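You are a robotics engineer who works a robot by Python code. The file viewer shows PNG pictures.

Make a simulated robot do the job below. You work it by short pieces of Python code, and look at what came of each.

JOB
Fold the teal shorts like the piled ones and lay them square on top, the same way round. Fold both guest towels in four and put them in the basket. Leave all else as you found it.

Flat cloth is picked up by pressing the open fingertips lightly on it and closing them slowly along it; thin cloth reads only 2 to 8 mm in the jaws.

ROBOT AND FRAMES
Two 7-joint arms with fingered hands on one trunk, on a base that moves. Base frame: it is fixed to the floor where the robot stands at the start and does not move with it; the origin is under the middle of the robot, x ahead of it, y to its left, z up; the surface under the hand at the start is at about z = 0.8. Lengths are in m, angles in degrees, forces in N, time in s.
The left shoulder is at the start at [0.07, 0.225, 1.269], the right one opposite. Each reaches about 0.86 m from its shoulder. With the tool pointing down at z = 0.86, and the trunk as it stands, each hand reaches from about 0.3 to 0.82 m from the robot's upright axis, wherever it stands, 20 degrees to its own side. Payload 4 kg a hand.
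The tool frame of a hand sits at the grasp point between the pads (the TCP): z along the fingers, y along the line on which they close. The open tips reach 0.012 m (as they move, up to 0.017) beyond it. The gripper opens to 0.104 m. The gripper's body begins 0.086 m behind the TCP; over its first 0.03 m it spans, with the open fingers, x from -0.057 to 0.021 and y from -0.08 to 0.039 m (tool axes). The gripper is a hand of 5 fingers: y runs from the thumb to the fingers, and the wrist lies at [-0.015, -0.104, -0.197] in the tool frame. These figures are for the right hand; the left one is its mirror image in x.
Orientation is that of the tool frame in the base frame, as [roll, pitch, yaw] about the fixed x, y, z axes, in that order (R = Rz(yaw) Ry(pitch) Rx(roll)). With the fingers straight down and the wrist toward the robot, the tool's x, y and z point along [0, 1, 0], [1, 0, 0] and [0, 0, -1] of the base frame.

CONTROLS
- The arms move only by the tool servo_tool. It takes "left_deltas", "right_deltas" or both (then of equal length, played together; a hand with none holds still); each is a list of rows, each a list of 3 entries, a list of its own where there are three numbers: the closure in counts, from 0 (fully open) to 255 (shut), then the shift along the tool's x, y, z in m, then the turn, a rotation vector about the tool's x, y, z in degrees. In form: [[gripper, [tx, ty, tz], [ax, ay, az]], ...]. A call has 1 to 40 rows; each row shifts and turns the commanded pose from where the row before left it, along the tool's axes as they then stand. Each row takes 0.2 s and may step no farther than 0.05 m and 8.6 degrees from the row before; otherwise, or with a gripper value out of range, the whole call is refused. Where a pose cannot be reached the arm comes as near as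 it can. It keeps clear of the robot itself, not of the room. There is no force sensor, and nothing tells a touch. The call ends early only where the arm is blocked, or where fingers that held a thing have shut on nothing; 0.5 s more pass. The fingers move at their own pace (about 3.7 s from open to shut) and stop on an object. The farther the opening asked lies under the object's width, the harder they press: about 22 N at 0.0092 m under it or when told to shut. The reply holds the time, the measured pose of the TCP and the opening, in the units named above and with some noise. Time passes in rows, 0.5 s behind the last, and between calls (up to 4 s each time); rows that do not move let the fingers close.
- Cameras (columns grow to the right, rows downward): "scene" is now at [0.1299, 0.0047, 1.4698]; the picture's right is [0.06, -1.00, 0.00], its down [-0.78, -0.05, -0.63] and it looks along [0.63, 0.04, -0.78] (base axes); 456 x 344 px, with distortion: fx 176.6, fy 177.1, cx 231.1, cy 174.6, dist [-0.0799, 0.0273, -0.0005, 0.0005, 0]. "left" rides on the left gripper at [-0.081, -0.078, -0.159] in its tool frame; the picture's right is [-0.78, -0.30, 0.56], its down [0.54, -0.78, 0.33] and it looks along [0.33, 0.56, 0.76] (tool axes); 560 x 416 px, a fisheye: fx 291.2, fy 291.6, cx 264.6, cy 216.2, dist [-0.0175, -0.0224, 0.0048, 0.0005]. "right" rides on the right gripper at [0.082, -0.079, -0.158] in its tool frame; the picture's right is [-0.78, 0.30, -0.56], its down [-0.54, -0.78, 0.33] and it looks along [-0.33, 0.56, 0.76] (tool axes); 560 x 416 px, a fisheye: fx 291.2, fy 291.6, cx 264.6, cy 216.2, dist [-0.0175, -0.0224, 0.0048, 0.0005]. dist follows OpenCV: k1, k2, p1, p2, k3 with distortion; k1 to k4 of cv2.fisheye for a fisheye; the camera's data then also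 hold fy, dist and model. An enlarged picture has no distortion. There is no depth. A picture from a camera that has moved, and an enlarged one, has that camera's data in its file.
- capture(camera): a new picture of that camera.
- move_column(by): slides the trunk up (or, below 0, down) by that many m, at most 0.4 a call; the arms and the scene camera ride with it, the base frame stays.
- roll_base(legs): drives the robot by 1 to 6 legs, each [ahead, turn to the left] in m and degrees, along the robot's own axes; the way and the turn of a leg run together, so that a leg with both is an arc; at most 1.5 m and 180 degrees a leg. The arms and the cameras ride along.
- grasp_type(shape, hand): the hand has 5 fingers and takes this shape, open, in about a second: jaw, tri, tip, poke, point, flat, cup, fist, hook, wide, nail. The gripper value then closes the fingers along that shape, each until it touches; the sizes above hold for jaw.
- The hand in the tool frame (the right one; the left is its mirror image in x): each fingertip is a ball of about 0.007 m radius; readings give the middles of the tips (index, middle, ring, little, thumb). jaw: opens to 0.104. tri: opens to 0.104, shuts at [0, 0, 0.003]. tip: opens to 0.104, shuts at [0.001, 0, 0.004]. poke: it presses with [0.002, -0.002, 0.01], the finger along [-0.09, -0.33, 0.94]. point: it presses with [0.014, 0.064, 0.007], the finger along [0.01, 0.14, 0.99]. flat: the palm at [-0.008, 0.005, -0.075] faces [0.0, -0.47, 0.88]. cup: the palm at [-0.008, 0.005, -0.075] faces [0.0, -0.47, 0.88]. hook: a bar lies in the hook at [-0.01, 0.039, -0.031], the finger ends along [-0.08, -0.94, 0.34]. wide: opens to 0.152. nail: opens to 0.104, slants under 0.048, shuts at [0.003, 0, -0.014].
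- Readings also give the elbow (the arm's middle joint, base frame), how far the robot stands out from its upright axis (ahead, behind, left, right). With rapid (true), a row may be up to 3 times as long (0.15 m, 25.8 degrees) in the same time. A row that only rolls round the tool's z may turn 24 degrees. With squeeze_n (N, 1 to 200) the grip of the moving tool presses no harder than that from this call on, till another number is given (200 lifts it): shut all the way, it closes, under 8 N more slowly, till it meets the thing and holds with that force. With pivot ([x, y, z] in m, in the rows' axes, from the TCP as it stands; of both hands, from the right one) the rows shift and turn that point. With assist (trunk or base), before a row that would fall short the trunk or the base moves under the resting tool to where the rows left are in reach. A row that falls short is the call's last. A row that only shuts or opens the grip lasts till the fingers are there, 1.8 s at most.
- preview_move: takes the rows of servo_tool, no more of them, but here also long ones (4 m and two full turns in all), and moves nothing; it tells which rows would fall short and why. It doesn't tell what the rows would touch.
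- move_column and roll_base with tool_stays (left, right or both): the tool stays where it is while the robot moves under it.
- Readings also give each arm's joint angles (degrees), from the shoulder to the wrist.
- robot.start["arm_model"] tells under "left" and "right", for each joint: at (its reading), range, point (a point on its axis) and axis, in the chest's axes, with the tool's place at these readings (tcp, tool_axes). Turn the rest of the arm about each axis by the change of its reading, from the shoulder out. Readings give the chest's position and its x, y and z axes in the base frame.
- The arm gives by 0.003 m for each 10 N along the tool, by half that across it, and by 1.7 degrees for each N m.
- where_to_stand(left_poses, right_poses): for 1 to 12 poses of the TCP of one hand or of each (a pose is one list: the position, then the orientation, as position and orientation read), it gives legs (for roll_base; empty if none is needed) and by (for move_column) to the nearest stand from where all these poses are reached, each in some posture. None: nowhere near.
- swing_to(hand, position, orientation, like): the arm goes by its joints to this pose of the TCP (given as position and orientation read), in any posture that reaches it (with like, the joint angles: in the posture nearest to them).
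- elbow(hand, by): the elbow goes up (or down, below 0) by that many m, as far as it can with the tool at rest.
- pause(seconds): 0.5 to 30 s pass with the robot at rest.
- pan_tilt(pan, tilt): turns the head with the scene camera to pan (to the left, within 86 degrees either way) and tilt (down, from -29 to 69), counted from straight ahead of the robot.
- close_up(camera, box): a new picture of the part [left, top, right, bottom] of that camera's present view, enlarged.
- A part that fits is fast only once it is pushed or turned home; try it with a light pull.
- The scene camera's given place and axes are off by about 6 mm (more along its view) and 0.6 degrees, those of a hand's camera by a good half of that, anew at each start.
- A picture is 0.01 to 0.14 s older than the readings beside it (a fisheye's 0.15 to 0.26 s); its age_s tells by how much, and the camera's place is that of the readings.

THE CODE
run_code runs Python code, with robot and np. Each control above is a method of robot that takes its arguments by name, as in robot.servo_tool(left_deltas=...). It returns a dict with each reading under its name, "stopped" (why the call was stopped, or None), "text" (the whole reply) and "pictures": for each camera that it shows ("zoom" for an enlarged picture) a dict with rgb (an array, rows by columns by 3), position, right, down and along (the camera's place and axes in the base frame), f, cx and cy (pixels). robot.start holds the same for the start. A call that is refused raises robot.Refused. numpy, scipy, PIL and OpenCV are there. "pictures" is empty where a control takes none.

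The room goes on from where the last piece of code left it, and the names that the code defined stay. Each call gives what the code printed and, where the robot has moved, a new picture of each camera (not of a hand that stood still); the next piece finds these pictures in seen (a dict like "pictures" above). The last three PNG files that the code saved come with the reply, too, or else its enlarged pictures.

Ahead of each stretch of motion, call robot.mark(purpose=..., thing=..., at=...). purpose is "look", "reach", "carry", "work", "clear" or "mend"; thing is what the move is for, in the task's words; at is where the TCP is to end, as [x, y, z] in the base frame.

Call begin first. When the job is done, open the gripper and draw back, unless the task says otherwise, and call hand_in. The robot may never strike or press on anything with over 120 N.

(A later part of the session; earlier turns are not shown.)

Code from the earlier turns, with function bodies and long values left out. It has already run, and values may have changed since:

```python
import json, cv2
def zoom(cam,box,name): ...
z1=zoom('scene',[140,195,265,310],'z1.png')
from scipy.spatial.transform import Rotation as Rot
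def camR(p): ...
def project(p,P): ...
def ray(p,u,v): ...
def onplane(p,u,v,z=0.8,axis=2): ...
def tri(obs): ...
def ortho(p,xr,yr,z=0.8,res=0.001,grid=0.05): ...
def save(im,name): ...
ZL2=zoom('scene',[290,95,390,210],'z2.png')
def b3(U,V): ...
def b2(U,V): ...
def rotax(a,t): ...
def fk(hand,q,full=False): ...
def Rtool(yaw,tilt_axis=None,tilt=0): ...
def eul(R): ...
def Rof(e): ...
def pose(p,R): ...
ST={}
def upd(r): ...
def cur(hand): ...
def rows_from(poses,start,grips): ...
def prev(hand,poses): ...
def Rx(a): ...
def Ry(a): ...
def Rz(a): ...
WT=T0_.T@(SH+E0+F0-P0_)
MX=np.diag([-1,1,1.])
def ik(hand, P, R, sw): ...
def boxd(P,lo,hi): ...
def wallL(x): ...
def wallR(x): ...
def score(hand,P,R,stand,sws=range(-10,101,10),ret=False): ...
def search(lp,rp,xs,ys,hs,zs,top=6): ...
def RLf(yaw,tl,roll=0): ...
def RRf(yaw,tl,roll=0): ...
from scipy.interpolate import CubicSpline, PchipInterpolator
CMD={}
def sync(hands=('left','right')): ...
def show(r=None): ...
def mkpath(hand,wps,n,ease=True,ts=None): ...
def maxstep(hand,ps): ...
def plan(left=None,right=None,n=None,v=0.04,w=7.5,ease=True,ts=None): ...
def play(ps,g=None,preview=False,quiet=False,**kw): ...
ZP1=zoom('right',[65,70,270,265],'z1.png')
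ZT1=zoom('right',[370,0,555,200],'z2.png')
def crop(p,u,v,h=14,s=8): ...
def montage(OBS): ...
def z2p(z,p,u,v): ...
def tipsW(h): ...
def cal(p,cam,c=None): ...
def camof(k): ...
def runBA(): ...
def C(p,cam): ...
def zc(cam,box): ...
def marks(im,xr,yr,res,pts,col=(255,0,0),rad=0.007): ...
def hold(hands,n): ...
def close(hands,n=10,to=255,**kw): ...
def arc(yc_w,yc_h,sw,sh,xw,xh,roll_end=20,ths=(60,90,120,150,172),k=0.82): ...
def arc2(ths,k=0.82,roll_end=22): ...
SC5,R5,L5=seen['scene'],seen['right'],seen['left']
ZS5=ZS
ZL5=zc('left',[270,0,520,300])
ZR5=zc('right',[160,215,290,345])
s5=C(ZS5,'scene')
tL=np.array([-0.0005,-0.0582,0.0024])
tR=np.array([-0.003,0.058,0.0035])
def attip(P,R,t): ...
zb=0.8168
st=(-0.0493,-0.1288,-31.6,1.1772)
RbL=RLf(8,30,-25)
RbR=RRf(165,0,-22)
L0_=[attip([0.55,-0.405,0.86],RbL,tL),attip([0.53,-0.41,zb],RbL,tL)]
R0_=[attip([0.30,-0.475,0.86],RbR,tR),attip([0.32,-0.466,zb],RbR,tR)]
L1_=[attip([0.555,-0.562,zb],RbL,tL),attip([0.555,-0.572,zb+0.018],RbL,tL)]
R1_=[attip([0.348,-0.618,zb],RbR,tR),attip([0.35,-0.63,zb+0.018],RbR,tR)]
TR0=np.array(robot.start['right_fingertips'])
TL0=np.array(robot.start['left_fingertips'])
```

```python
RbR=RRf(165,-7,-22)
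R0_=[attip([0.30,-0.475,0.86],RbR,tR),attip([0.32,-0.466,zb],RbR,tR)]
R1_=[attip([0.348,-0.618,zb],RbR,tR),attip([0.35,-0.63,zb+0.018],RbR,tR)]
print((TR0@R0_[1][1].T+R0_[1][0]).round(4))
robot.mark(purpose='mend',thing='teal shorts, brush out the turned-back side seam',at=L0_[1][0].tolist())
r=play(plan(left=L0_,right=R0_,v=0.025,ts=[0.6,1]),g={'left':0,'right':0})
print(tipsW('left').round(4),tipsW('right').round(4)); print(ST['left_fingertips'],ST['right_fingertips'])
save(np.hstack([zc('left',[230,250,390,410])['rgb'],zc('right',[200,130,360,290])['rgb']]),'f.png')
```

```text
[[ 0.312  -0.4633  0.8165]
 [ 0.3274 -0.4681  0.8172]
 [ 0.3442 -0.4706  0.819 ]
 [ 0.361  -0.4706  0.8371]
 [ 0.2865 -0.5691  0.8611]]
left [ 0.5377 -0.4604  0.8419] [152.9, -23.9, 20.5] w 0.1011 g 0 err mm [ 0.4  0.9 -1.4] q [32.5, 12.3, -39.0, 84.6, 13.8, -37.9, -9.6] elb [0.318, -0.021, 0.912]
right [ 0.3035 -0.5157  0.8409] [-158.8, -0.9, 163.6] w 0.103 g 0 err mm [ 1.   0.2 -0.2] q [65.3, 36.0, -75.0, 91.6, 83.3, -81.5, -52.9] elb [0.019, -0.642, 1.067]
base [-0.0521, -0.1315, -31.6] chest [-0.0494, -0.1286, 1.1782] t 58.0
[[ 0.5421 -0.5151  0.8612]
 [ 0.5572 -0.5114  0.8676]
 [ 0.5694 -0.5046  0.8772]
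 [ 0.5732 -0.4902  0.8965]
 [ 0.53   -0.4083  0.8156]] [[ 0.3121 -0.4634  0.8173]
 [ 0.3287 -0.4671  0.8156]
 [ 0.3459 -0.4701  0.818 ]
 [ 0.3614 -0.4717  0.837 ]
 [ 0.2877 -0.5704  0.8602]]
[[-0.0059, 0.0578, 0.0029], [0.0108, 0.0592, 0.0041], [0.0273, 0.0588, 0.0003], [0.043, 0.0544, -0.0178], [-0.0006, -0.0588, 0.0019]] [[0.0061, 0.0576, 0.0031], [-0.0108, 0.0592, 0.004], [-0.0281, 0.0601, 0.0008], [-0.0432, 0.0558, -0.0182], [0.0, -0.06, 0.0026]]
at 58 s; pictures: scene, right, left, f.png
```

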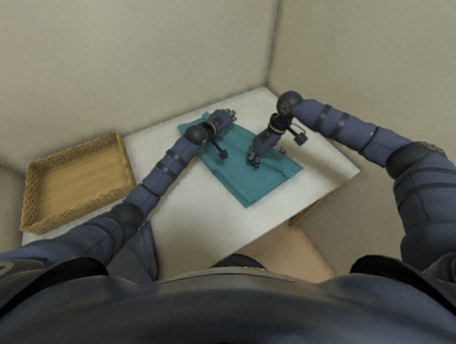

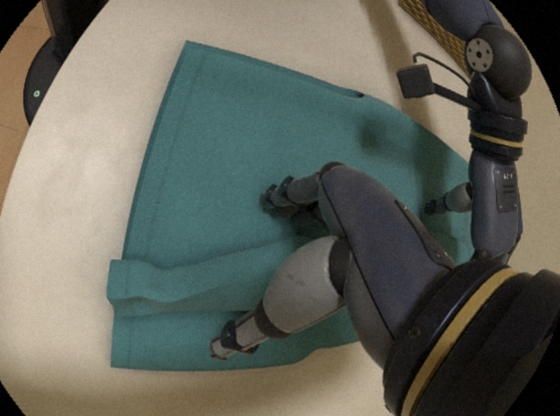

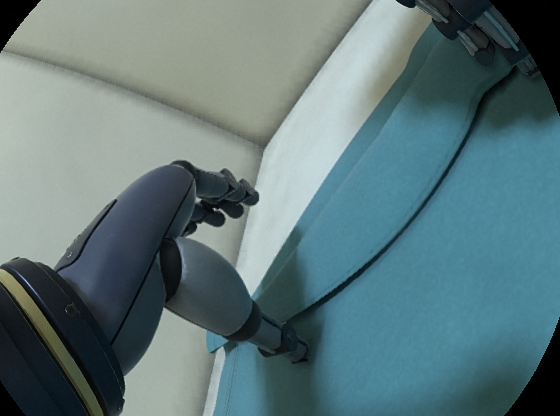

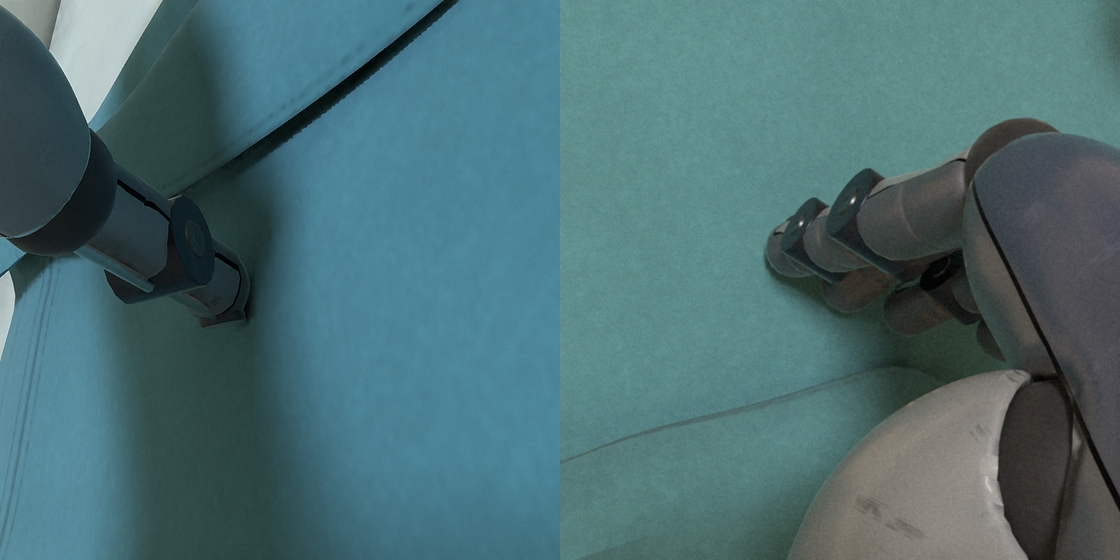

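```python
robot.mark(purpose='mend',thing='teal shorts, brush out the turned-back side seam',at=L1_[0][0].tolist())
Lm=[attip([0.542,-0.485,zb+0.0005],RbL,tL)]; Rm=[attip([0.334,-0.54,zb+0.0005],RbR,tR)]
r=play(plan(left=Lm,right=Rm,v=0.013))
ZS=zc('scene',[160,100,320,220]); save(cv2.resize(ZS['rgb'],None,fx=2,fy=2,interpolation=cv2.INTER_CUBIC),'g.png')
```

```text
left [ 0.5497 -0.5358  0.8426] [152.9, -23.9, 20.4] w 0.1012 g 0 err mm [ 0.4  0.5 -1.2] q [41.4, 1.5, -40.3, 65.7, 11.7, -32.7, -10.1] elb [0.321, -0.096, 0.94]
right [ 0.3173 -0.5893  0.841 ] [-158.9, -0.9, 163.6] w 0.103 g 0 err mm [ 0.8  0.6 -0.6] q [67.6, 36.7, -74.3, 78.7, 87.1, -82.6, -66.2] elb [0.018, -0.646, 1.078]
base [-0.0521, -0.1315, -31.6] chest [-0.0493, -0.1288, 1.1778] t 60.1
at 60 s; pictures: scene, right, left, g.png
```

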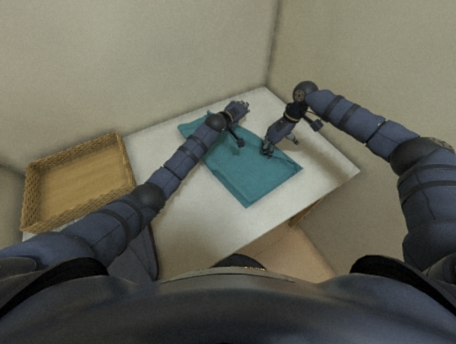

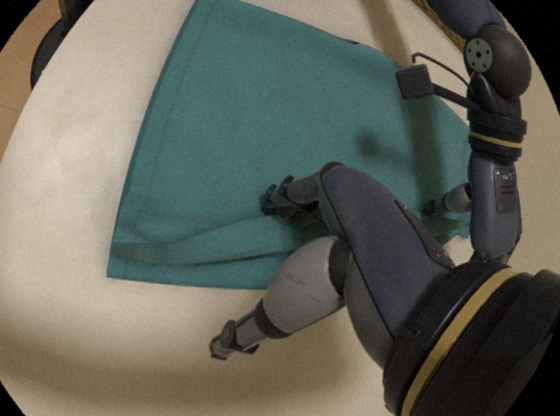

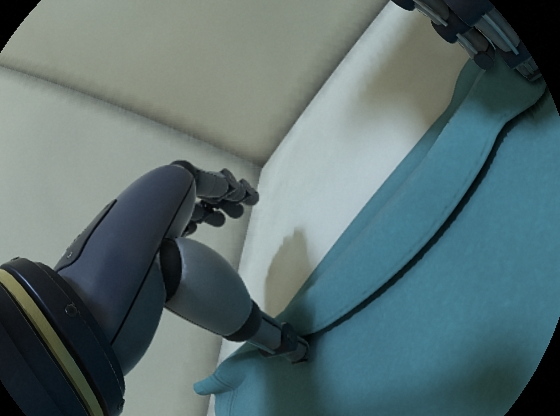

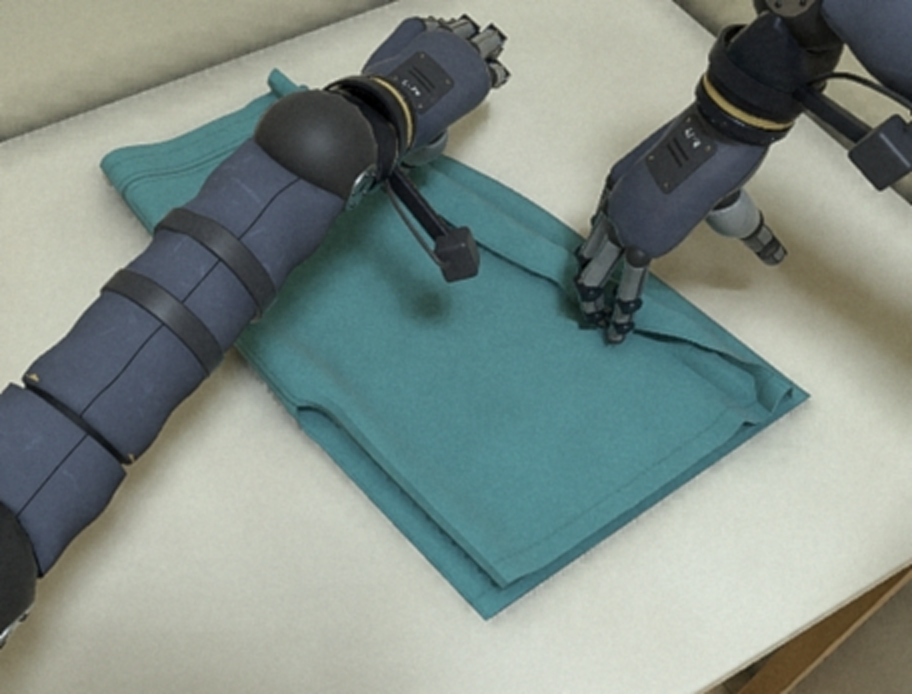

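```python
L1_=[attip([0.555,-0.564,zb],RbL,tL),attip([0.55,-0.574,zb+0.025],RbL,tL)]
R1_=[attip([0.348,-0.622,zb],RbR,tR),attip([0.35,-0.634,zb+0.025],RbR,tR)]
r=play(plan(left=L1_,right=R1_,v=0.015,ts=[0.72,1]))
ZS=zc('scene',[160,100,320,220]); save(cv2.resize(ZS['rgb'],None,fx=2,fy=2,interpolation=cv2.INTER_CUBIC),'g.png')
```

```text
left [ 0.5574 -0.6242  0.8669] [152.9, -23.8, 20.5] w 0.1013 g 0 err mm [ 0.1  1.1 -1.4] q [63.0, -8.4, -64.7, 34.9, 17.5, -20.7, 11.1] elb [0.343, -0.181, 1.038]
right [ 0.3329 -0.6836  0.8658] [-158.9, -0.8, 163.7] w 0.103 g 0 err mm [ 0.4  0.3 -0.3] q [72.9, 33.7, -72.5, 57.3, 89.8, -87.8, -83.7] elb [0.041, -0.643, 1.099]
base [-0.0521, -0.1315, -31.6] chest [-0.0494, -0.1289, 1.1776] t 62.6
at 63 s; pictures: scene, right, left, g.png
```

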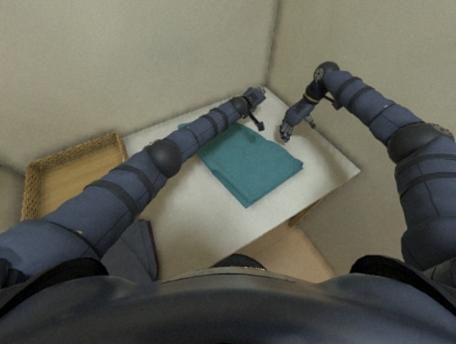

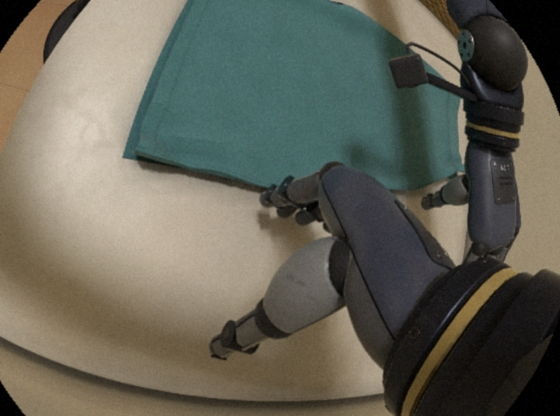

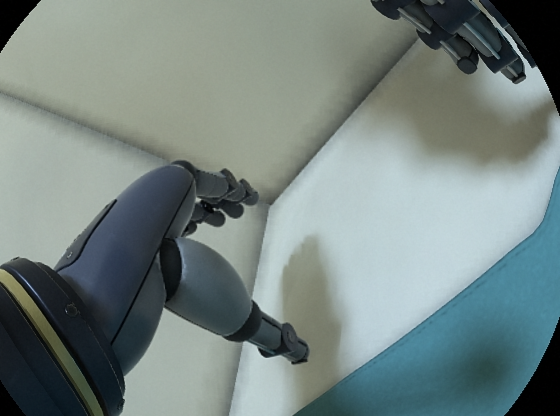

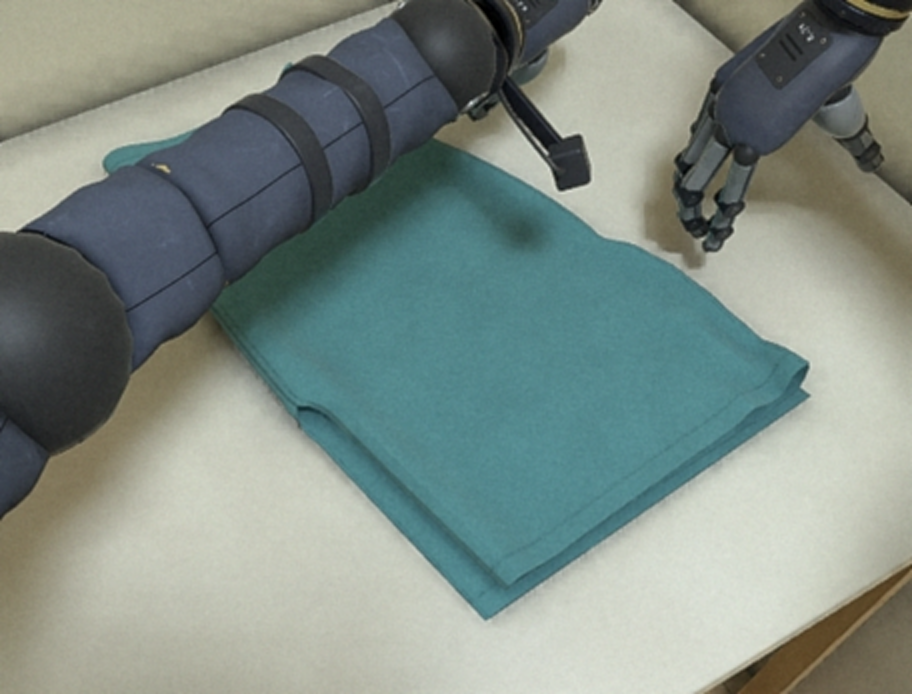

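```python
ZS6=ZS
zp=C(ZP1,'right'); zs=C(z1,'scene')
PILE={}
for n,a,b in [('waistL',(544,296),(141,52)),('waistR',(475,428),(277,62)),('foldL',(338,117),(75,277)),('foldR',(111,292),(329,305)),('hem1',(334,463),(349,117)),('hem2',(319,481),(362,129))]:
    X,res=tri([(zp,*a),(zs,*b)]); PILE[n]=X; print(n,X.round(4),res,onplane(zp,*a,z=0.822).round(4),onplane(zs,*b,z=0.822).round(4))
zt=C(ZT1,'right')
for n,uv in [('or low near',(122,452)),('or low far',(188,545)),('yel low far',(146,381)),('yel low mid',(40,357)),('yel top far',(310,250)),('or top near',(332,305))]:
    print(n,[onplane(zt,*uv,z=y,axis=1).round(3) for y in (0.24,0.26)])
print(tri([(zt,122,452),(C(ZL2,'scene'),140,313)]),tri([(zt,188,545),(C(ZL2,'scene'),241,248)]))
im=ortho(zp,(0.1,0.5),(-0.1,0.35),z=0.822,res=0.0006); im2=ortho(zs,(0.1,0.5),(-0.1,0.35),z=0.822,res=0.0006)
save(np.hstack([im,im2]),'o1.png')
save(ortho(C(ZS6,'scene'),(0.15,0.75),(-0.7,-0.25),z=0.81,res=0.0006),'o2.png')
```

```text
waistL [0.4302 0.2633 0.8237] [0.0005 0.0005] [0.4312 0.2654 0.822 ] [0.4305 0.2638 0.822 ]
waistR [0.4276 0.0718 0.8209] [0.0025 0.0025] [0.4297 0.0724 0.822 ] [0.4245 0.0709 0.822 ]
foldL [0.1667 0.2624 0.8297] [0.0019 0.0019] [0.1657 0.2722 0.822 ] [0.1656 0.2644 0.822 ]
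foldR [ 0.1555 -0.0087  0.8251] [0.0014 0.0014] [ 0.1556 -0.0064  0.822 ] [ 0.1546 -0.0097  0.822 ]
hem1 [ 0.3439 -0.0306  0.8368] [0.0038 0.0038] [ 0.3421 -0.0271  0.822 ] [ 0.3527 -0.0294  0.822 ]
hem2 [ 0.3393 -0.0456  0.8214] [0.0011 0.0011] [ 0.3403 -0.0453  0.822 ] [ 0.3381 -0.046   0.822 ]
or low near [array([0.49 , 0.24 , 1.134]), array([0.499, 0.26 , 1.128])]
or low far [array([0.717, 0.24 , 1.121]), array([0.736, 0.26 , 1.115])]
yel low far [array([0.43 , 0.24 , 1.202]), array([0.436, 0.26 , 1.199])]
yel low mid [array([0.313, 0.24 , 1.13 ]), array([0.313, 0.26 , 1.124])]
yel top far [array([0.436, 0.24 , 1.339]), array([0.442, 0.26 , 1.342])]
or top near [array([0.491, 0.24 , 1.34 ]), array([0.499, 0.26 , 1.343])]
(array([0.49007163, 0.22723766, 1.14252456]), array([0.0073, 0.0073])) (array([0.71174492, 0.23166353, 1.12624898]), array([0.0037, 0.0037]))
at 63 s; pictures: o1.png, o2.png
```

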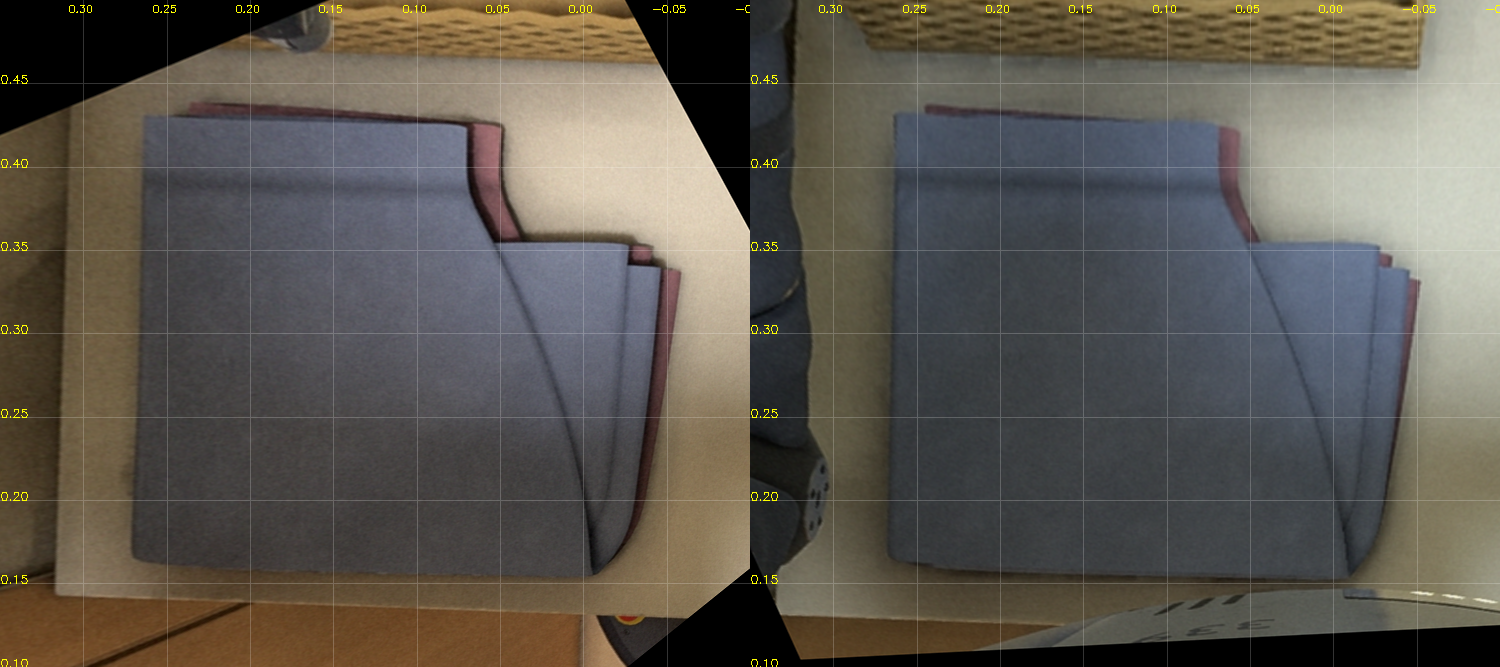

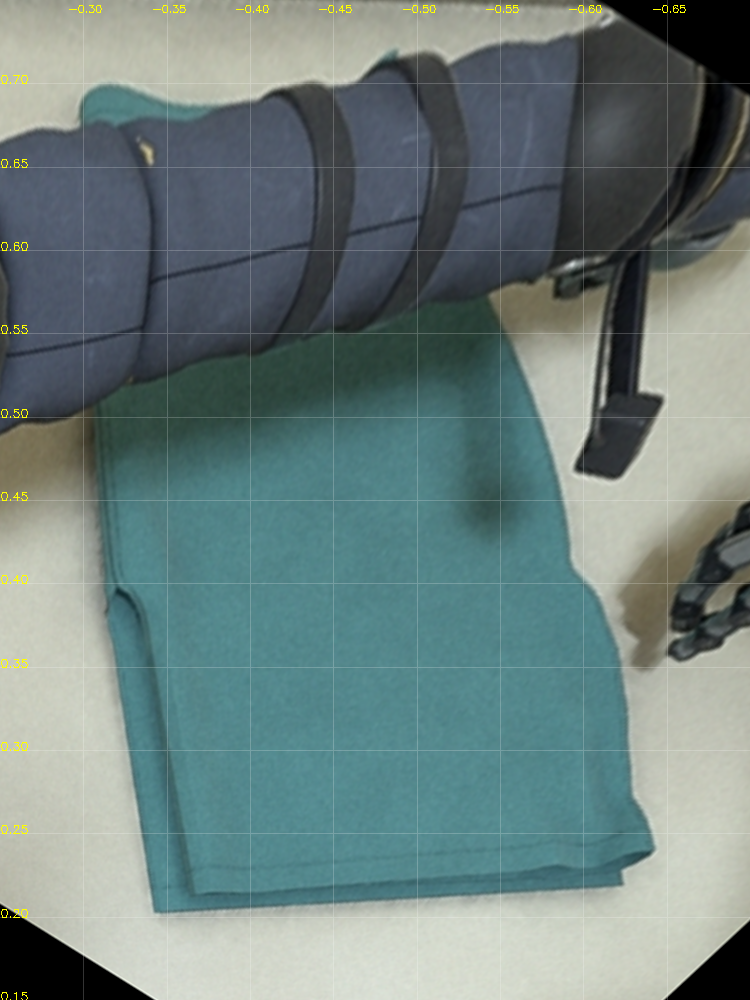

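```python
def Rp(yaw,pitch,roll=0):
    # standard hand, fingers pitched forward by 'pitch'
    return Rz(np.radians(yaw-90))@Ry(np.radians(-pitch))@Rx(np.radians(roll))@Rtool(90)
print(Rp(90,45)[:,2])
def Rp2(yaw,pitch,toe=0): return Rz(np.radians(yaw-90))@Ry(np.radians(-pitch))@Rtool(90+toe)
lp=[([0.41,0.225,1.06],Rp2(89,75)),([0.3,0.225,0.95],Rp2(89,60)),([0.19,0.225,0.85],Rp2(89,45)),([0.13,0.225,0.89],Rp2(89,45))]
rp=[([0.405,0.025,1.06],Rp2(89,75,15)),([0.295,0.025,0.95],Rp2(89,60,15)),([0.185,0.025,0.85],Rp2(89,45,15)),([0.125,0.025,0.89],Rp2(89,45,15))]
res=[]
for t in np.arange(-0.3,0.11,0.05):
  for h in range(0,51,10):
    for cz in (1.1775,1.27,1.35):
        s_=(-0.0493+0.852*t,-0.1288-0.524*t,h,cz); m=99
        for hand,ps_ in (('left',lp),('right',rp)):
            for P,R in ps_:
                m=min(m,max(min(score(hand,P,R,s_,sws=[a]),score(hand,P,R,s_,sws=[a+15])) for a in ((10,20) if hand=='left' else (20,35,50))))
        res.append((round(float(m),1),round(float(t),2),np.round(s_,3).tolist()))
res.sort(reverse=True); print(*res[:12],sep='\n')
for toeL,toeR in [(0,0),(0,10),(0,15),(-5,15)]:
    A=[([0.45,-0.42,0.90],RLf(60,10,-8)),([0.407,-0.353,0.865],Rtool(93+toeL)),([0.407,-0.353,0.818],Rtool(93+toeL))]
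    B=[([0.39,-0.63,0.90],RRf(130,0,-8)),([0.418,-0.555,0.865],Rtool(93+toeR)),([0.418,-0.555,0.818],Rtool(93+toeR))]
    print(toeL,toeR); play(plan(left=A,right=B,ts=[0.5,0.85,1]),preview=True)
```

```text
[ 7.07106781e-01 -2.46519033e-32 -7.07106781e-01]
(2.1, -0.15, [-0.177, -0.05, 20.0, 1.27])
(1.1, -0.1, [-0.134, -0.076, 10.0, 1.27])
(0.9, -0.1, [-0.134, -0.076, 20.0, 1.27])
(0.8, -0.15, [-0.177, -0.05, 30.0, 1.27])
(0.4, -0.2, [-0.22, -0.024, 30.0, 1.27])
(0.4, -0.25, [-0.262, 0.002, 30.0, 1.27])
(-0.4, 0.1, [0.036, -0.181, 10.0, 1.35])
(-0.5, -0.2, [-0.22, -0.024, 20.0, 1.35])
(-0.5, -0.3, [-0.305, 0.028, 30.0, 1.27])
(-0.6, -0.15, [-0.177, -0.05, 10.0, 1.27])
(-0.8, -0.05, [-0.092, -0.103, 10.0, 1.27])
(-0.9, -0.2, [-0.22, -0.024, 40.0, 1.27])
0 0
19 rows: every row is in reach
0 10
19 rows: every row is in reach
0 15
19 rows: every row is in reach
-5 15
19 rows: every row is in reach
at 63 s; pictures: scene
```

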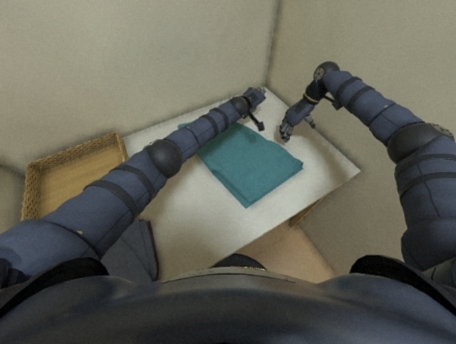

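```python
HS=np.array([[-0.015,0.04,-0.02,0.033],[-0.017,0.025,-0.08,0.04],[-0.017,-0.02,-0.115,0.042],[-0.015,-0.065,-0.15,0.042],[-0.015,-0.104,-0.197,0.047],[0,-0.04,-0.02,0.018],[0,-0.045,-0.07,0.025],[0.085,-0.084,-0.165,0.025],[0.04,-0.08,-0.165,0.012]])
def hs(hand,P,R):
    c=HS[:,:3]*([-1,1,1] if hand=='left' else 1); return c@R.T+P,HS[:,3]
def gap(ps):
    n=len(next(iter(ps.values()))); out=[]
    for i in range(n):
        a,ra=hs('left',*(ps['left'][i] if 'left' in ps else CMD['left'])); b,rb=hs('right',*(ps['right'][i] if 'right' in ps else CMD['right']))
        out.append((np.linalg.norm(a[:,None]-b[None],axis=2)-ra[:,None]-rb[None]).min())
    return np.round(out,3)
A=[([0.46,-0.40,0.90],RLf(60,10,-8)),([0.407,-0.355,0.862],Rtool(92))]
B=[([0.385,-0.635,0.89],RRf(132,0,-8)),([0.418,-0.553,0.862],Rtool(107))]
ps=plan(left=A,right=B,ts=[0.58,1]); print(gap(ps))
if gap(ps).min()>0.005:
    robot.mark(purpose='reach',thing='teal shorts, cross-fold line',at=[0.407,-0.355,0.82])
    r=play(ps,g={'left':20,'right':20})
    ZS=zc('scene',[160,100,320,220]); ZS7=ZS
    xr,yr=(0.15,0.75),(-0.7,-0.25)
    T=np.vstack([tipsW('left'),tipsW('right')])
    save(np.hstack([marks(ortho(C(seen[c] if False else robot.capture(camera=c)['pictures'][c],c),xr,yr,z=0.809,res=0.0009),xr,yr,0.0009,T) for c in ('left','right')]+[marks(ortho(C(ZS,'scene'),xr,yr,z=0.809,res=0.0009),xr,yr,0.0009,T)]),'o1.png')
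```

```text
[0.059 0.073 0.088 0.095 0.106 0.12  0.133 0.144 0.133 0.114 0.095 0.074
 0.054 0.035 0.018 0.005]
at 63 s; pictures: none, as the robot has not moved
```

```python
YL,YR=88,111
A=[([0.46,-0.40,0.90],RLf(60,10,-8)),([0.407,-0.355,0.862],Rtool(YL))]
B=[([0.385,-0.635,0.89],RRf(132,0,-8)),([0.418,-0.553,0.862],Rtool(YR))]
ps=plan(left=A,right=B,ts=[0.58,1]); print(gap(ps))
def views(xr,yr,z,res,box=None,cams=('left','right'),name='o1.png',tips=True,grid=0.05):
    T=np.vstack([tipsW('left'),tipsW('right')]) if tips else []
    pics=[C(robot.capture(camera=c)['pictures'][c],c) for c in cams]
    if box: pics.append(C(zc('scene',box),'scene'))
    save(np.hstack([marks(ortho(p,xr,yr,z=z,res=res,grid=grid),xr,yr,res,T) for p in pics]),name); return pics
if gap(ps).min()>0.005:
    robot.mark(purpose='reach',thing='teal shorts, cross-fold line',at=[0.407,-0.355,0.82])
    r=play(ps,g={'left':20,'right':20})
    views((0.15,0.75),(-0.7,-0.25),0.809,0.0009,[160,100,320,220])
```

```text
[0.059 0.073 0.088 0.095 0.106 0.12  0.133 0.144 0.133 0.117 0.1   0.082
 0.064 0.046 0.03  0.018]
left [ 0.4072 -0.3543  0.8609] [179.8, 0.0, 88.0] w 0.0963 g 20 err mm [ 0.2  0.7 -1.1] q [39.4, 9.5, -55.3, 105.3, 0.3, -114.9, 78.1] elb [0.333, -0.053, 0.932]
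right [ 0.4187 -0.5529  0.8613] [179.9, 0.1, 111.0] w 0.0975 g 20 err mm [ 0.7  0.1 -0.7] q [63.0, 35.4, -68.3, 81.1, 75.9, -55.2, -13.7] elb [0.017, -0.639, 1.058]
base [-0.0521, -0.1315, -31.6] chest [-0.0494, -0.1288, 1.1782] t 66.3
at 66 s; pictures: scene, right, left, o1.png
```

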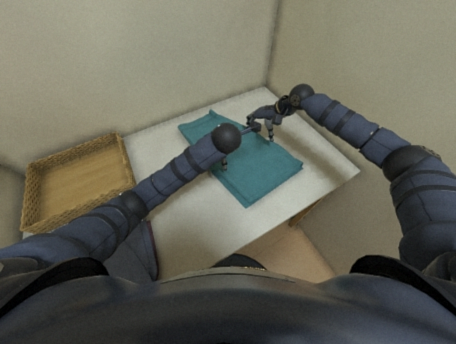

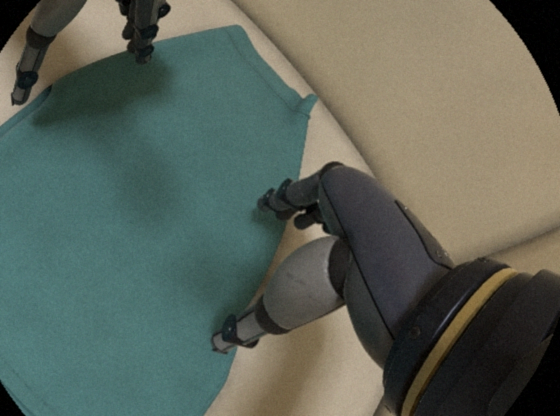

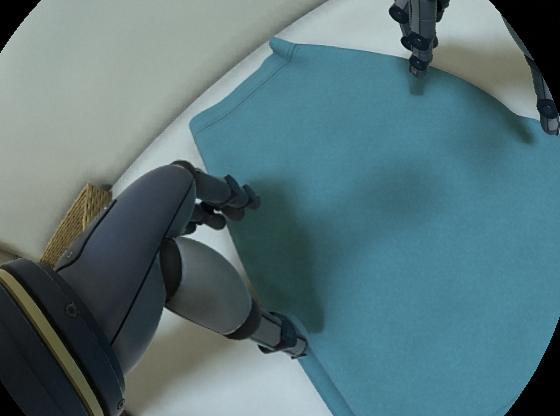

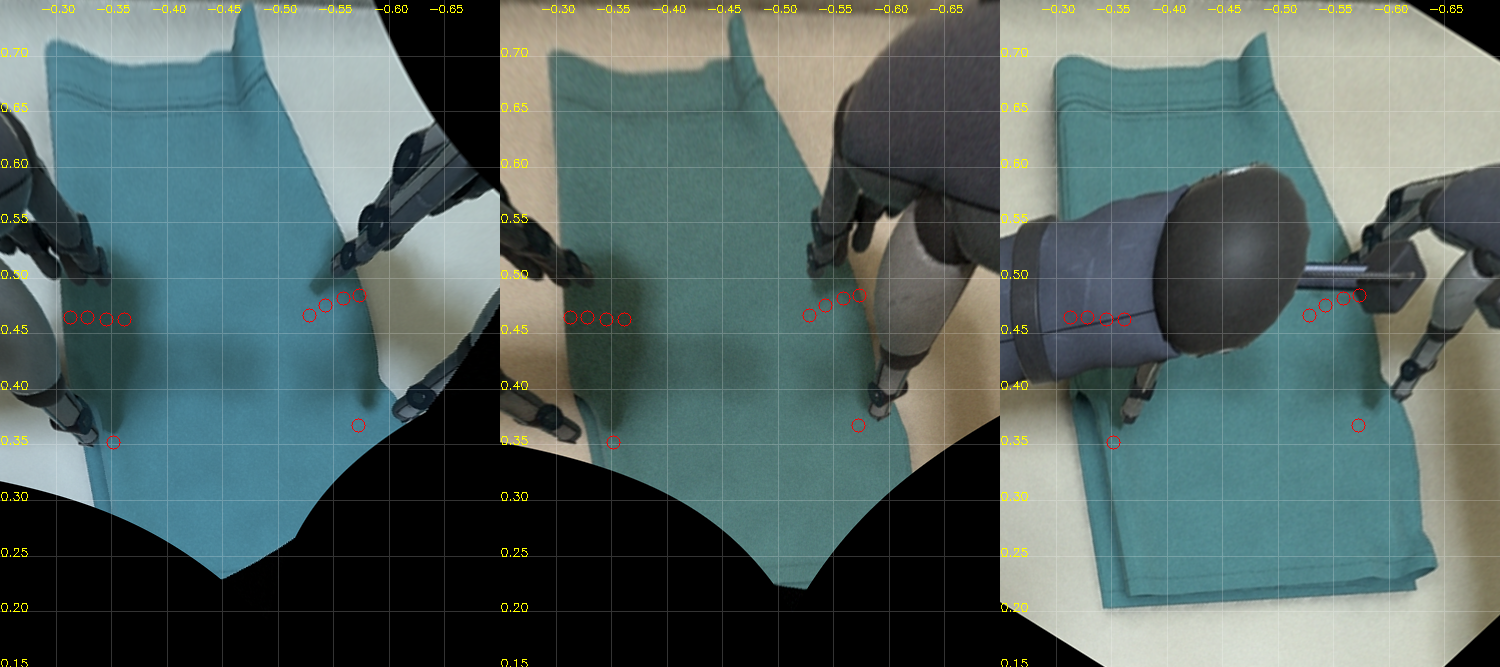

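```python
gL=np.array([0.407,-0.36,0.8145]); gR=np.array([0.418,-0.556,0.8145])
r=play(plan(left=[(gL,Rtool(YL))],right=[(gR,Rtool(YR))],v=0.014))
print(tipsW('left').round(4),tipsW('right').round(4))
```

```text
left [ 0.4069 -0.3594  0.8154] [179.6, 0.1, 88.0] w 0.0963 g 20 err mm [-0.1  0.6  0.9] q [35.9, 9.6, -57.2, 100.5, -2.4, -108.1, 80.1] elb [0.319, -0.045, 0.919]
right [ 0.4185 -0.5557  0.8148] [179.8, 0.1, 111.1] w 0.0973 g 20 err mm [0.5 0.3 0.3] q [58.9, 33.8, -68.7, 76.6, 75.2, -50.8, -17.7] elb [0.017, -0.629, 1.038]
base [-0.0521, -0.1315, -31.6] chest [-0.05, -0.1283, 1.1783] t 67.7
[[ 0.4622 -0.3674  0.8114]
 [ 0.4628 -0.3502  0.8118]
 [ 0.4636 -0.334   0.8141]
 [ 0.4635 -0.3185  0.8339]
 [ 0.3516 -0.3575  0.8119]] [[ 0.4642 -0.5311  0.8103]
 [ 0.4746 -0.5462  0.8108]
 [ 0.4815 -0.5619  0.8155]
 [ 0.4841 -0.5764  0.8332]
 [ 0.3662 -0.5754  0.8116]]
at 68 s; pictures: scene, right, left
```

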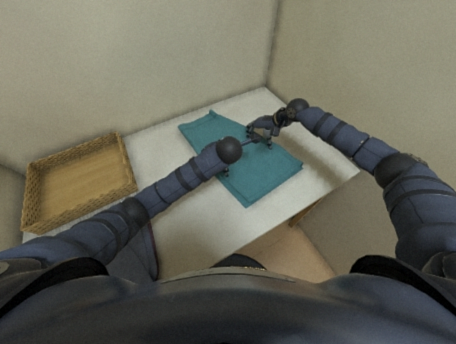

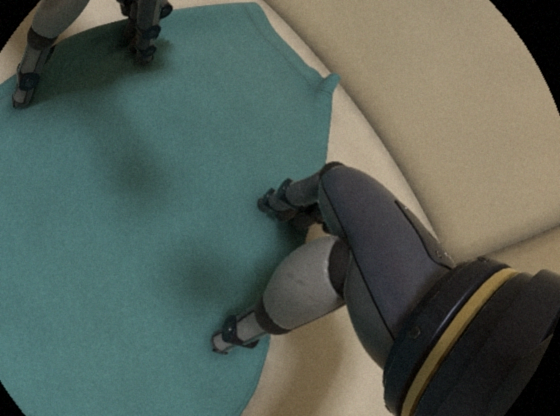

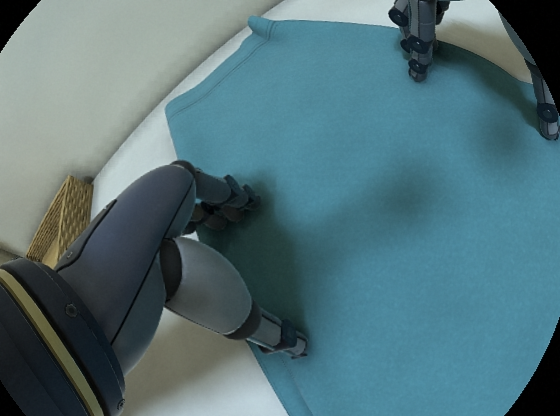

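```python
robot.mark(purpose='work',thing='teal shorts, pinch the cross-fold line',at=gL.tolist())
n=18
ps=plan(left=[(gL-[0,0,0.0003],Rtool(YL))],right=[(gR-[0,0,0.001],Rtool(YR))],n=3)
ps={h:p+[p[-1]]*(n-3) for h,p in ps.items()}
gg=np.linspace(20,255,n+1)[1:]
r=play(ps,g={'left':gg,'right':gg})
print(ST['left_fingertips'],ST['right_fingertips'])
ZS=zc('scene',[160,100,320,220]); save(cv2.resize(ZS['rgb'],None,fx=2,fy=2,interpolation=cv2.INTER_CUBIC),'g.png')
```

```text
left [ 0.4066 -0.3602  0.8158] [179.6, 0.3, 87.8] w 0.0153 g 255 err mm [-0.4 -0.2  1.6] q [35.9, 9.6, -57.2, 100.6, -2.4, -107.9, 80.1] elb [0.319, -0.045, 0.919]
right [ 0.4185 -0.5544  0.815 ] [179.7, 0.0, 111.2] w 0.0141 g 255 err mm [0.5 1.6 1.5] q [58.9, 33.8, -68.7, 76.7, 75.3, -50.8, -17.8] elb [0.017, -0.629, 1.037]
base [-0.0521, -0.1315, -31.6] chest [-0.0502, -0.1281, 1.1782] t 76.8
[[-0.0049, 0.0141, 0.0025], [0.0117, 0.0141, 0.0028], [0.0273, 0.0126, 0.0013], [0.0429, 0.0132, -0.0125], [-0.0006, -0.0041, -0.0002]] [[0.0053, 0.0143, 0.0032], [-0.011, 0.0142, 0.0026], [-0.0283, 0.0112, 0.0015], [-0.0422, 0.0132, -0.0122], [0.0012, -0.0044, 0.0]]
at 77 s; pictures: scene, right, left, g.png
```

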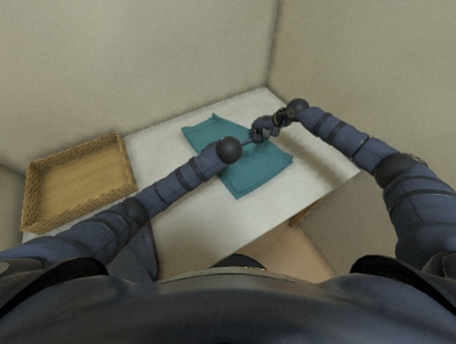

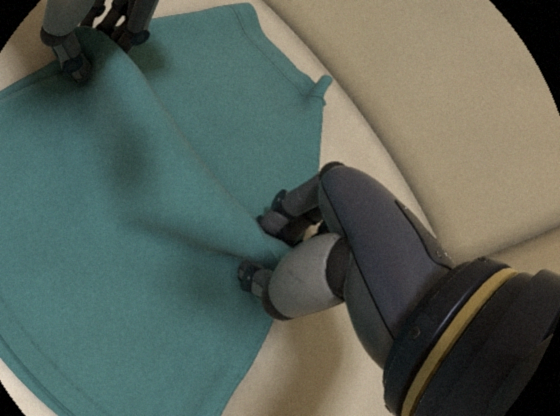

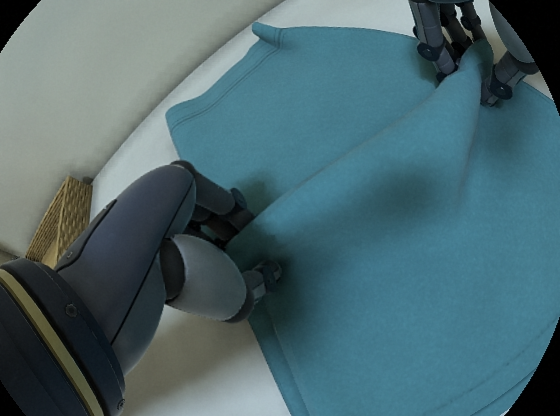

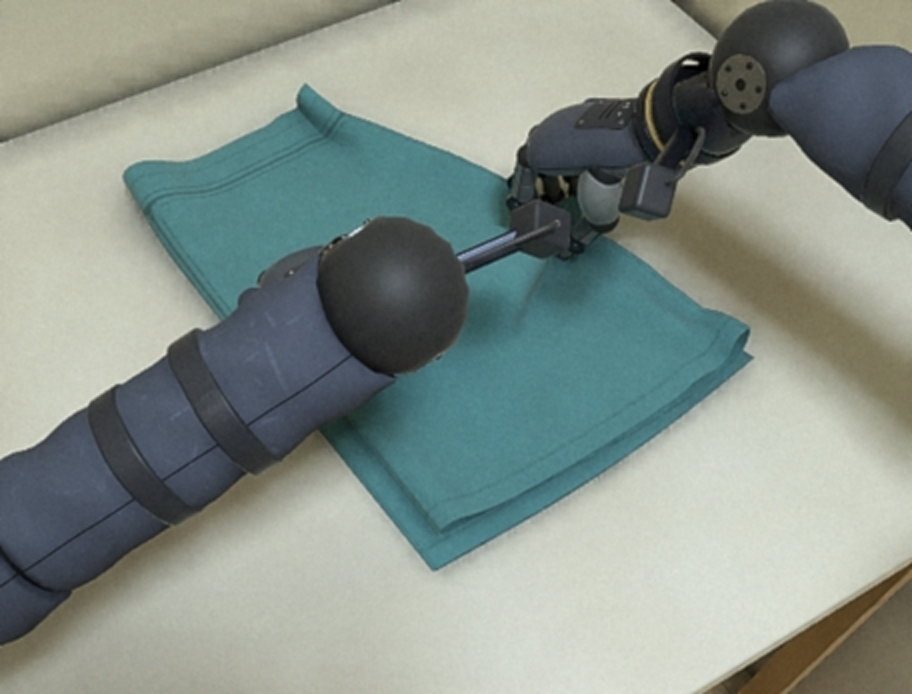

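```python
robot.mark(purpose='carry',thing='teal shorts, lift at the cross fold',at=[0.407,-0.36,0.91])
r=upd(robot.move_column(by=0.095)); sync(); show(r)
ZS=zc('scene',[160,110,320,230]); save(cv2.resize(ZS['rgb'],None,fx=2,fy=2,interpolation=cv2.INTER_CUBIC),'g.png')
```

```text
left [ 0.4072 -0.3598  0.9064] [179.8, 0.0, 87.9] w 0.0089 g 255 err mm [0. 0. 0.] q [36.3, 10.0, -57.9, 100.4, -1.7, -107.9, 80.8] elb [0.322, -0.043, 1.014]
right [ 0.4189 -0.5558  0.9062] [179.9, 0.0, 111.1] w 0.0088 g 255 err mm [0. 0. 0.] q [59.6, 34.0, -70.2, 76.5, 75.9, -50.0, -17.6] elb [0.018, -0.631, 1.134]
base [-0.0521, -0.1315, -31.6] chest [-0.0487, -0.1292, 1.2723] t 78.7
at 79 s; pictures: scene, right, left, g.png
```

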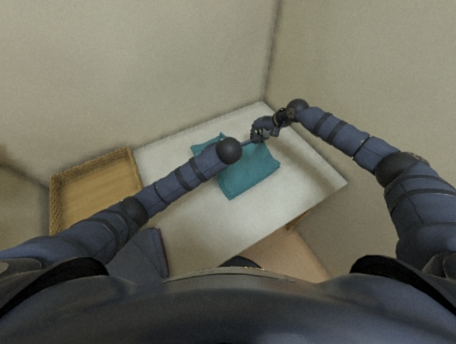

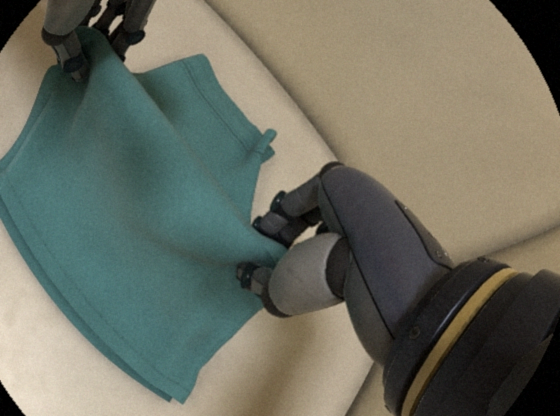

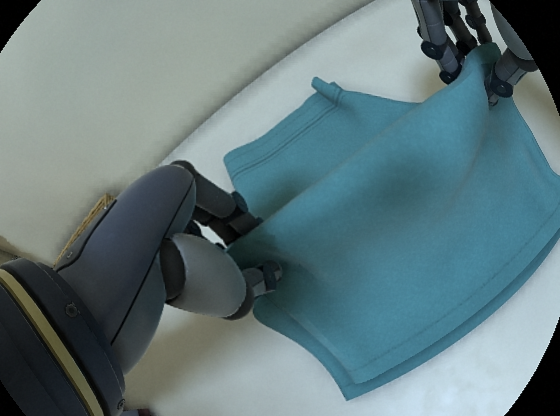

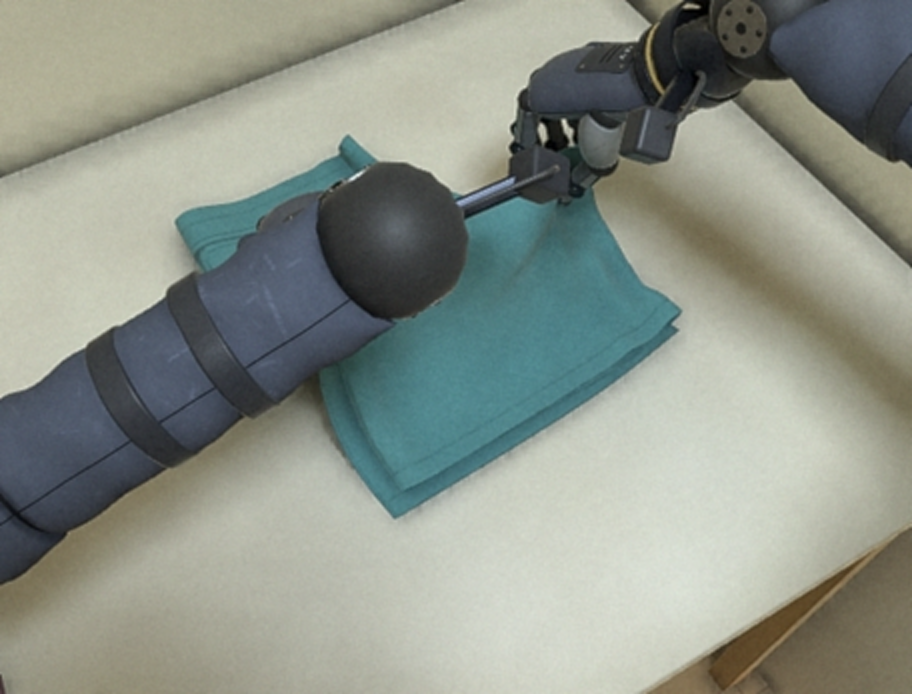

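```python
def set_frame(psi=None):
    global REL,FR
    pl,pr=CMD['left'][0],CMD['right'][0]; M=(pl+pr)/2
    if psi is None: psi=np.degrees(np.arctan2(-(pl-pr)[0],(pl-pr)[1]))
    F=Rz(np.radians(psi)); REL={h:(F.T@(CMD[h][0]-M),F.T@CMD[h][1]) for h in ('left','right')}; FR=(M,psi,0); print(M,psi,np.linalg.norm(pl-pr))
def both(M,psi,pitch):
    F=Rz(np.radians(psi))@Ry(np.radians(-pitch))
    return {h:(np.array(M)+F@REL[h][0],F@REL[h][1]) for h in REL}
def getframe():
    F=CMD['left'][1]@REL['left'][1].T; M=(CMD['left'][0]+CMD['right'][0])/2
    a=Rot.from_matrix(F).as_euler('ZYX',degrees=True); return M,a[0],-a[1]
def plan2(wps,ts=None,n=None,v=0.035,w=7,ease=True):
    M,psi,pi=getframe(); X=np.array([list(M)+[psi,pi]]+[list(a)+[b,c] for a,b,c in wps],float)
    if ts is None:
        d=np.linalg.norm(np.diff(X[:,:3],axis=0),axis=1)+0.003*np.linalg.norm(np.diff(X[:,3:],axis=0),axis=1)+1e-6; t=np.r_[0,np.cumsum(d)]/d.sum()
    else: t=np.r_[0,ts]
    t[-1]=1; nn=n or 1
    while True:
        u=np.arange(1,nn+1)/nn
        if ease: u=0.45*u+0.55*(3*u**2-2*u**3)
        Y=PchipInterpolator(t,X)(np.clip(u,0,1)); B=[both(y[:3],y[3],y[4]) for y in Y]
        ps={h:[b[h] for b in B] for h in ('left','right')}
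        if n or all(maxstep(h,p)[0]<=v and maxstep(h,p)[1]<=w for h,p in ps.items()): return ps
        nn+=1
set_frame()
ps=plan2([([0.413,-0.458,1.0],2,20),([0.41,-0.465,1.09],-12,45),([0.395,-0.50,1.115],-45,65)],v=0.028)
play(ps,preview=True)
```

```text
[ 0.41305 -0.4578   0.9063 ] 3.4161534345892615 0.19634900050675066
18 rows: every row is in reach
at 79 s; pictures: scene
```

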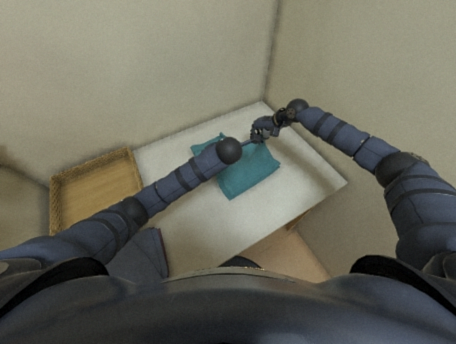

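```python
robot.mark(purpose='carry',thing='teal shorts, to the pile',at=ps['left'][-1][0].tolist())
r=play(ps); print(ST['stands out'])
ZS=zc('scene',[190,90,350,210]); save(cv2.resize(ZS['rgb'],None,fx=2,fy=2,interpolation=cv2.INTER_CUBIC),'g.png')
```

```text
left [ 0.465  -0.4306  1.117 ] [115.0, -4.9, 42.9] w 0.0073 g 255 err mm [ 0.6 -0.1  2. ] q [46.6, 31.0, -72.0, 113.9, -45.3, -56.7, 83.4] elb [0.392, 0.046, 1.077]
right [ 0.326  -0.5695  1.1171] [116.1, 16.4, 52.9] w 0.0043 g 255 err mm [ 0.4 -0.   2.1] q [1.2, 15.8, -20.2, 130.4, -41.9, -39.3, 30.2] elb [-0.128, -0.442, 0.955]
base [-0.0521, -0.1315, -31.6] chest [-0.0491, -0.1291, 1.2735] t 83.8
[0.62, 0.27, 0.45, 0.38]
at 84 s; pictures: scene, right, left, g.png
```

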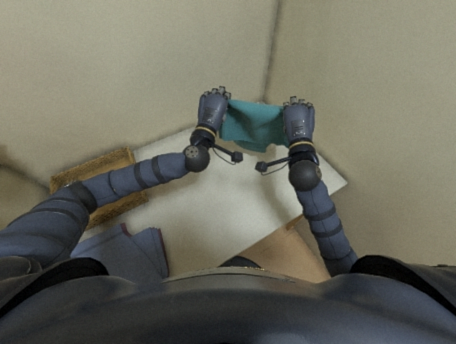

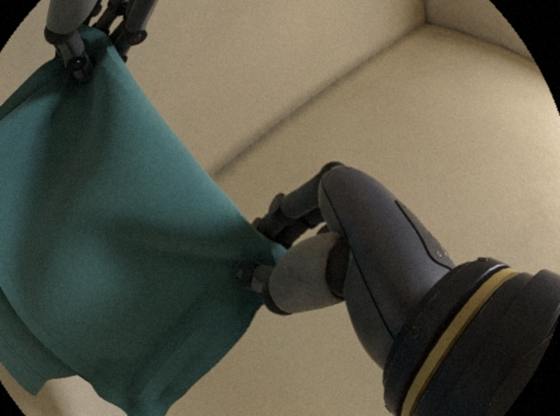

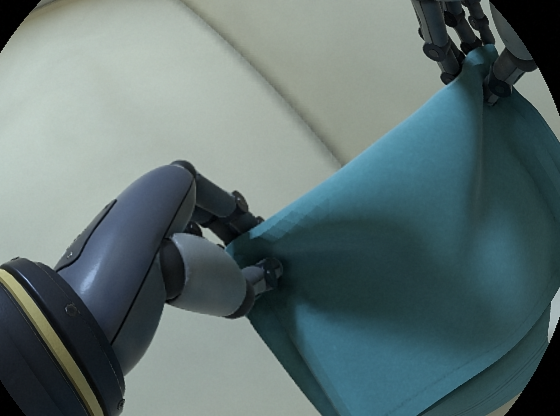

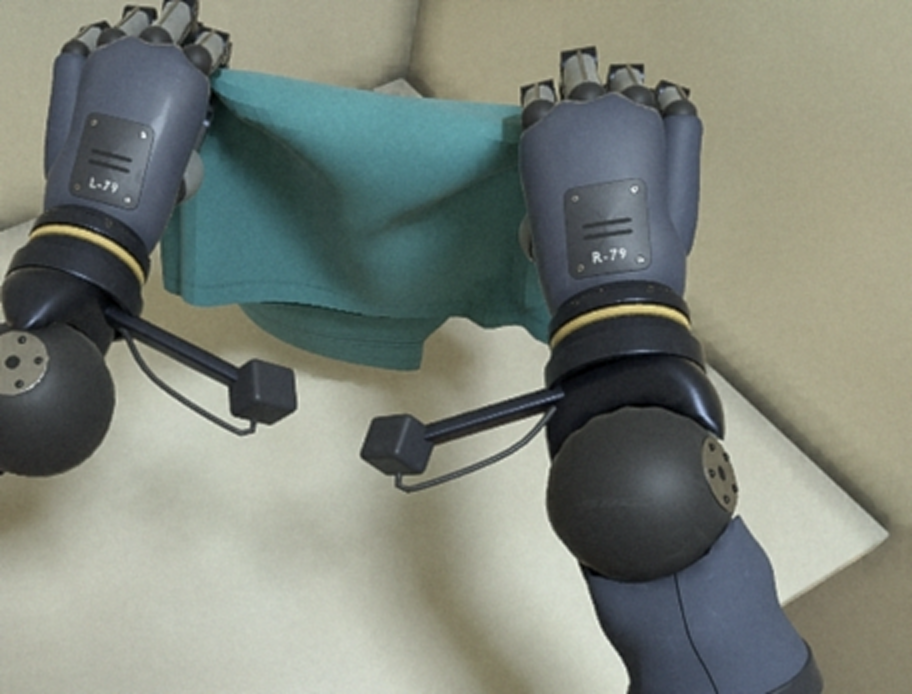

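```python
print(ST['left_fingertips'],ST['right_fingertips'])
def bright(im,g=0.65): return (255*(im/255.)**g).astype(np.uint8)
a=zc('right',[0,150,300,416]); b=zc('left',[420,20,560,160]); c=zc('left',[300,160,560,416]); d=zc('right',[210,200,330,320])
save(np.hstack([bright(a['rgb']),bright(c['rgb'])]),'f.png'); save(np.hstack([bright(b['rgb']),bright(d['rgb'])]),'g.png')
ZA=a
```

```text
[[-0.0054, 0.0138, 0.0038], [0.0112, 0.0127, 0.0038], [0.0266, 0.0081, 0.0011], [0.0431, 0.0095, -0.0123], [-0.003, -0.0026, 0.0009]] [[0.006, 0.0129, 0.0053], [-0.0109, 0.0126, 0.0049], [-0.0281, 0.0051, 0.0008], [-0.0425, 0.0055, -0.0111], [0.0024, -0.0057, 0.001]]
at 86 s; pictures: f.png, g.png
```

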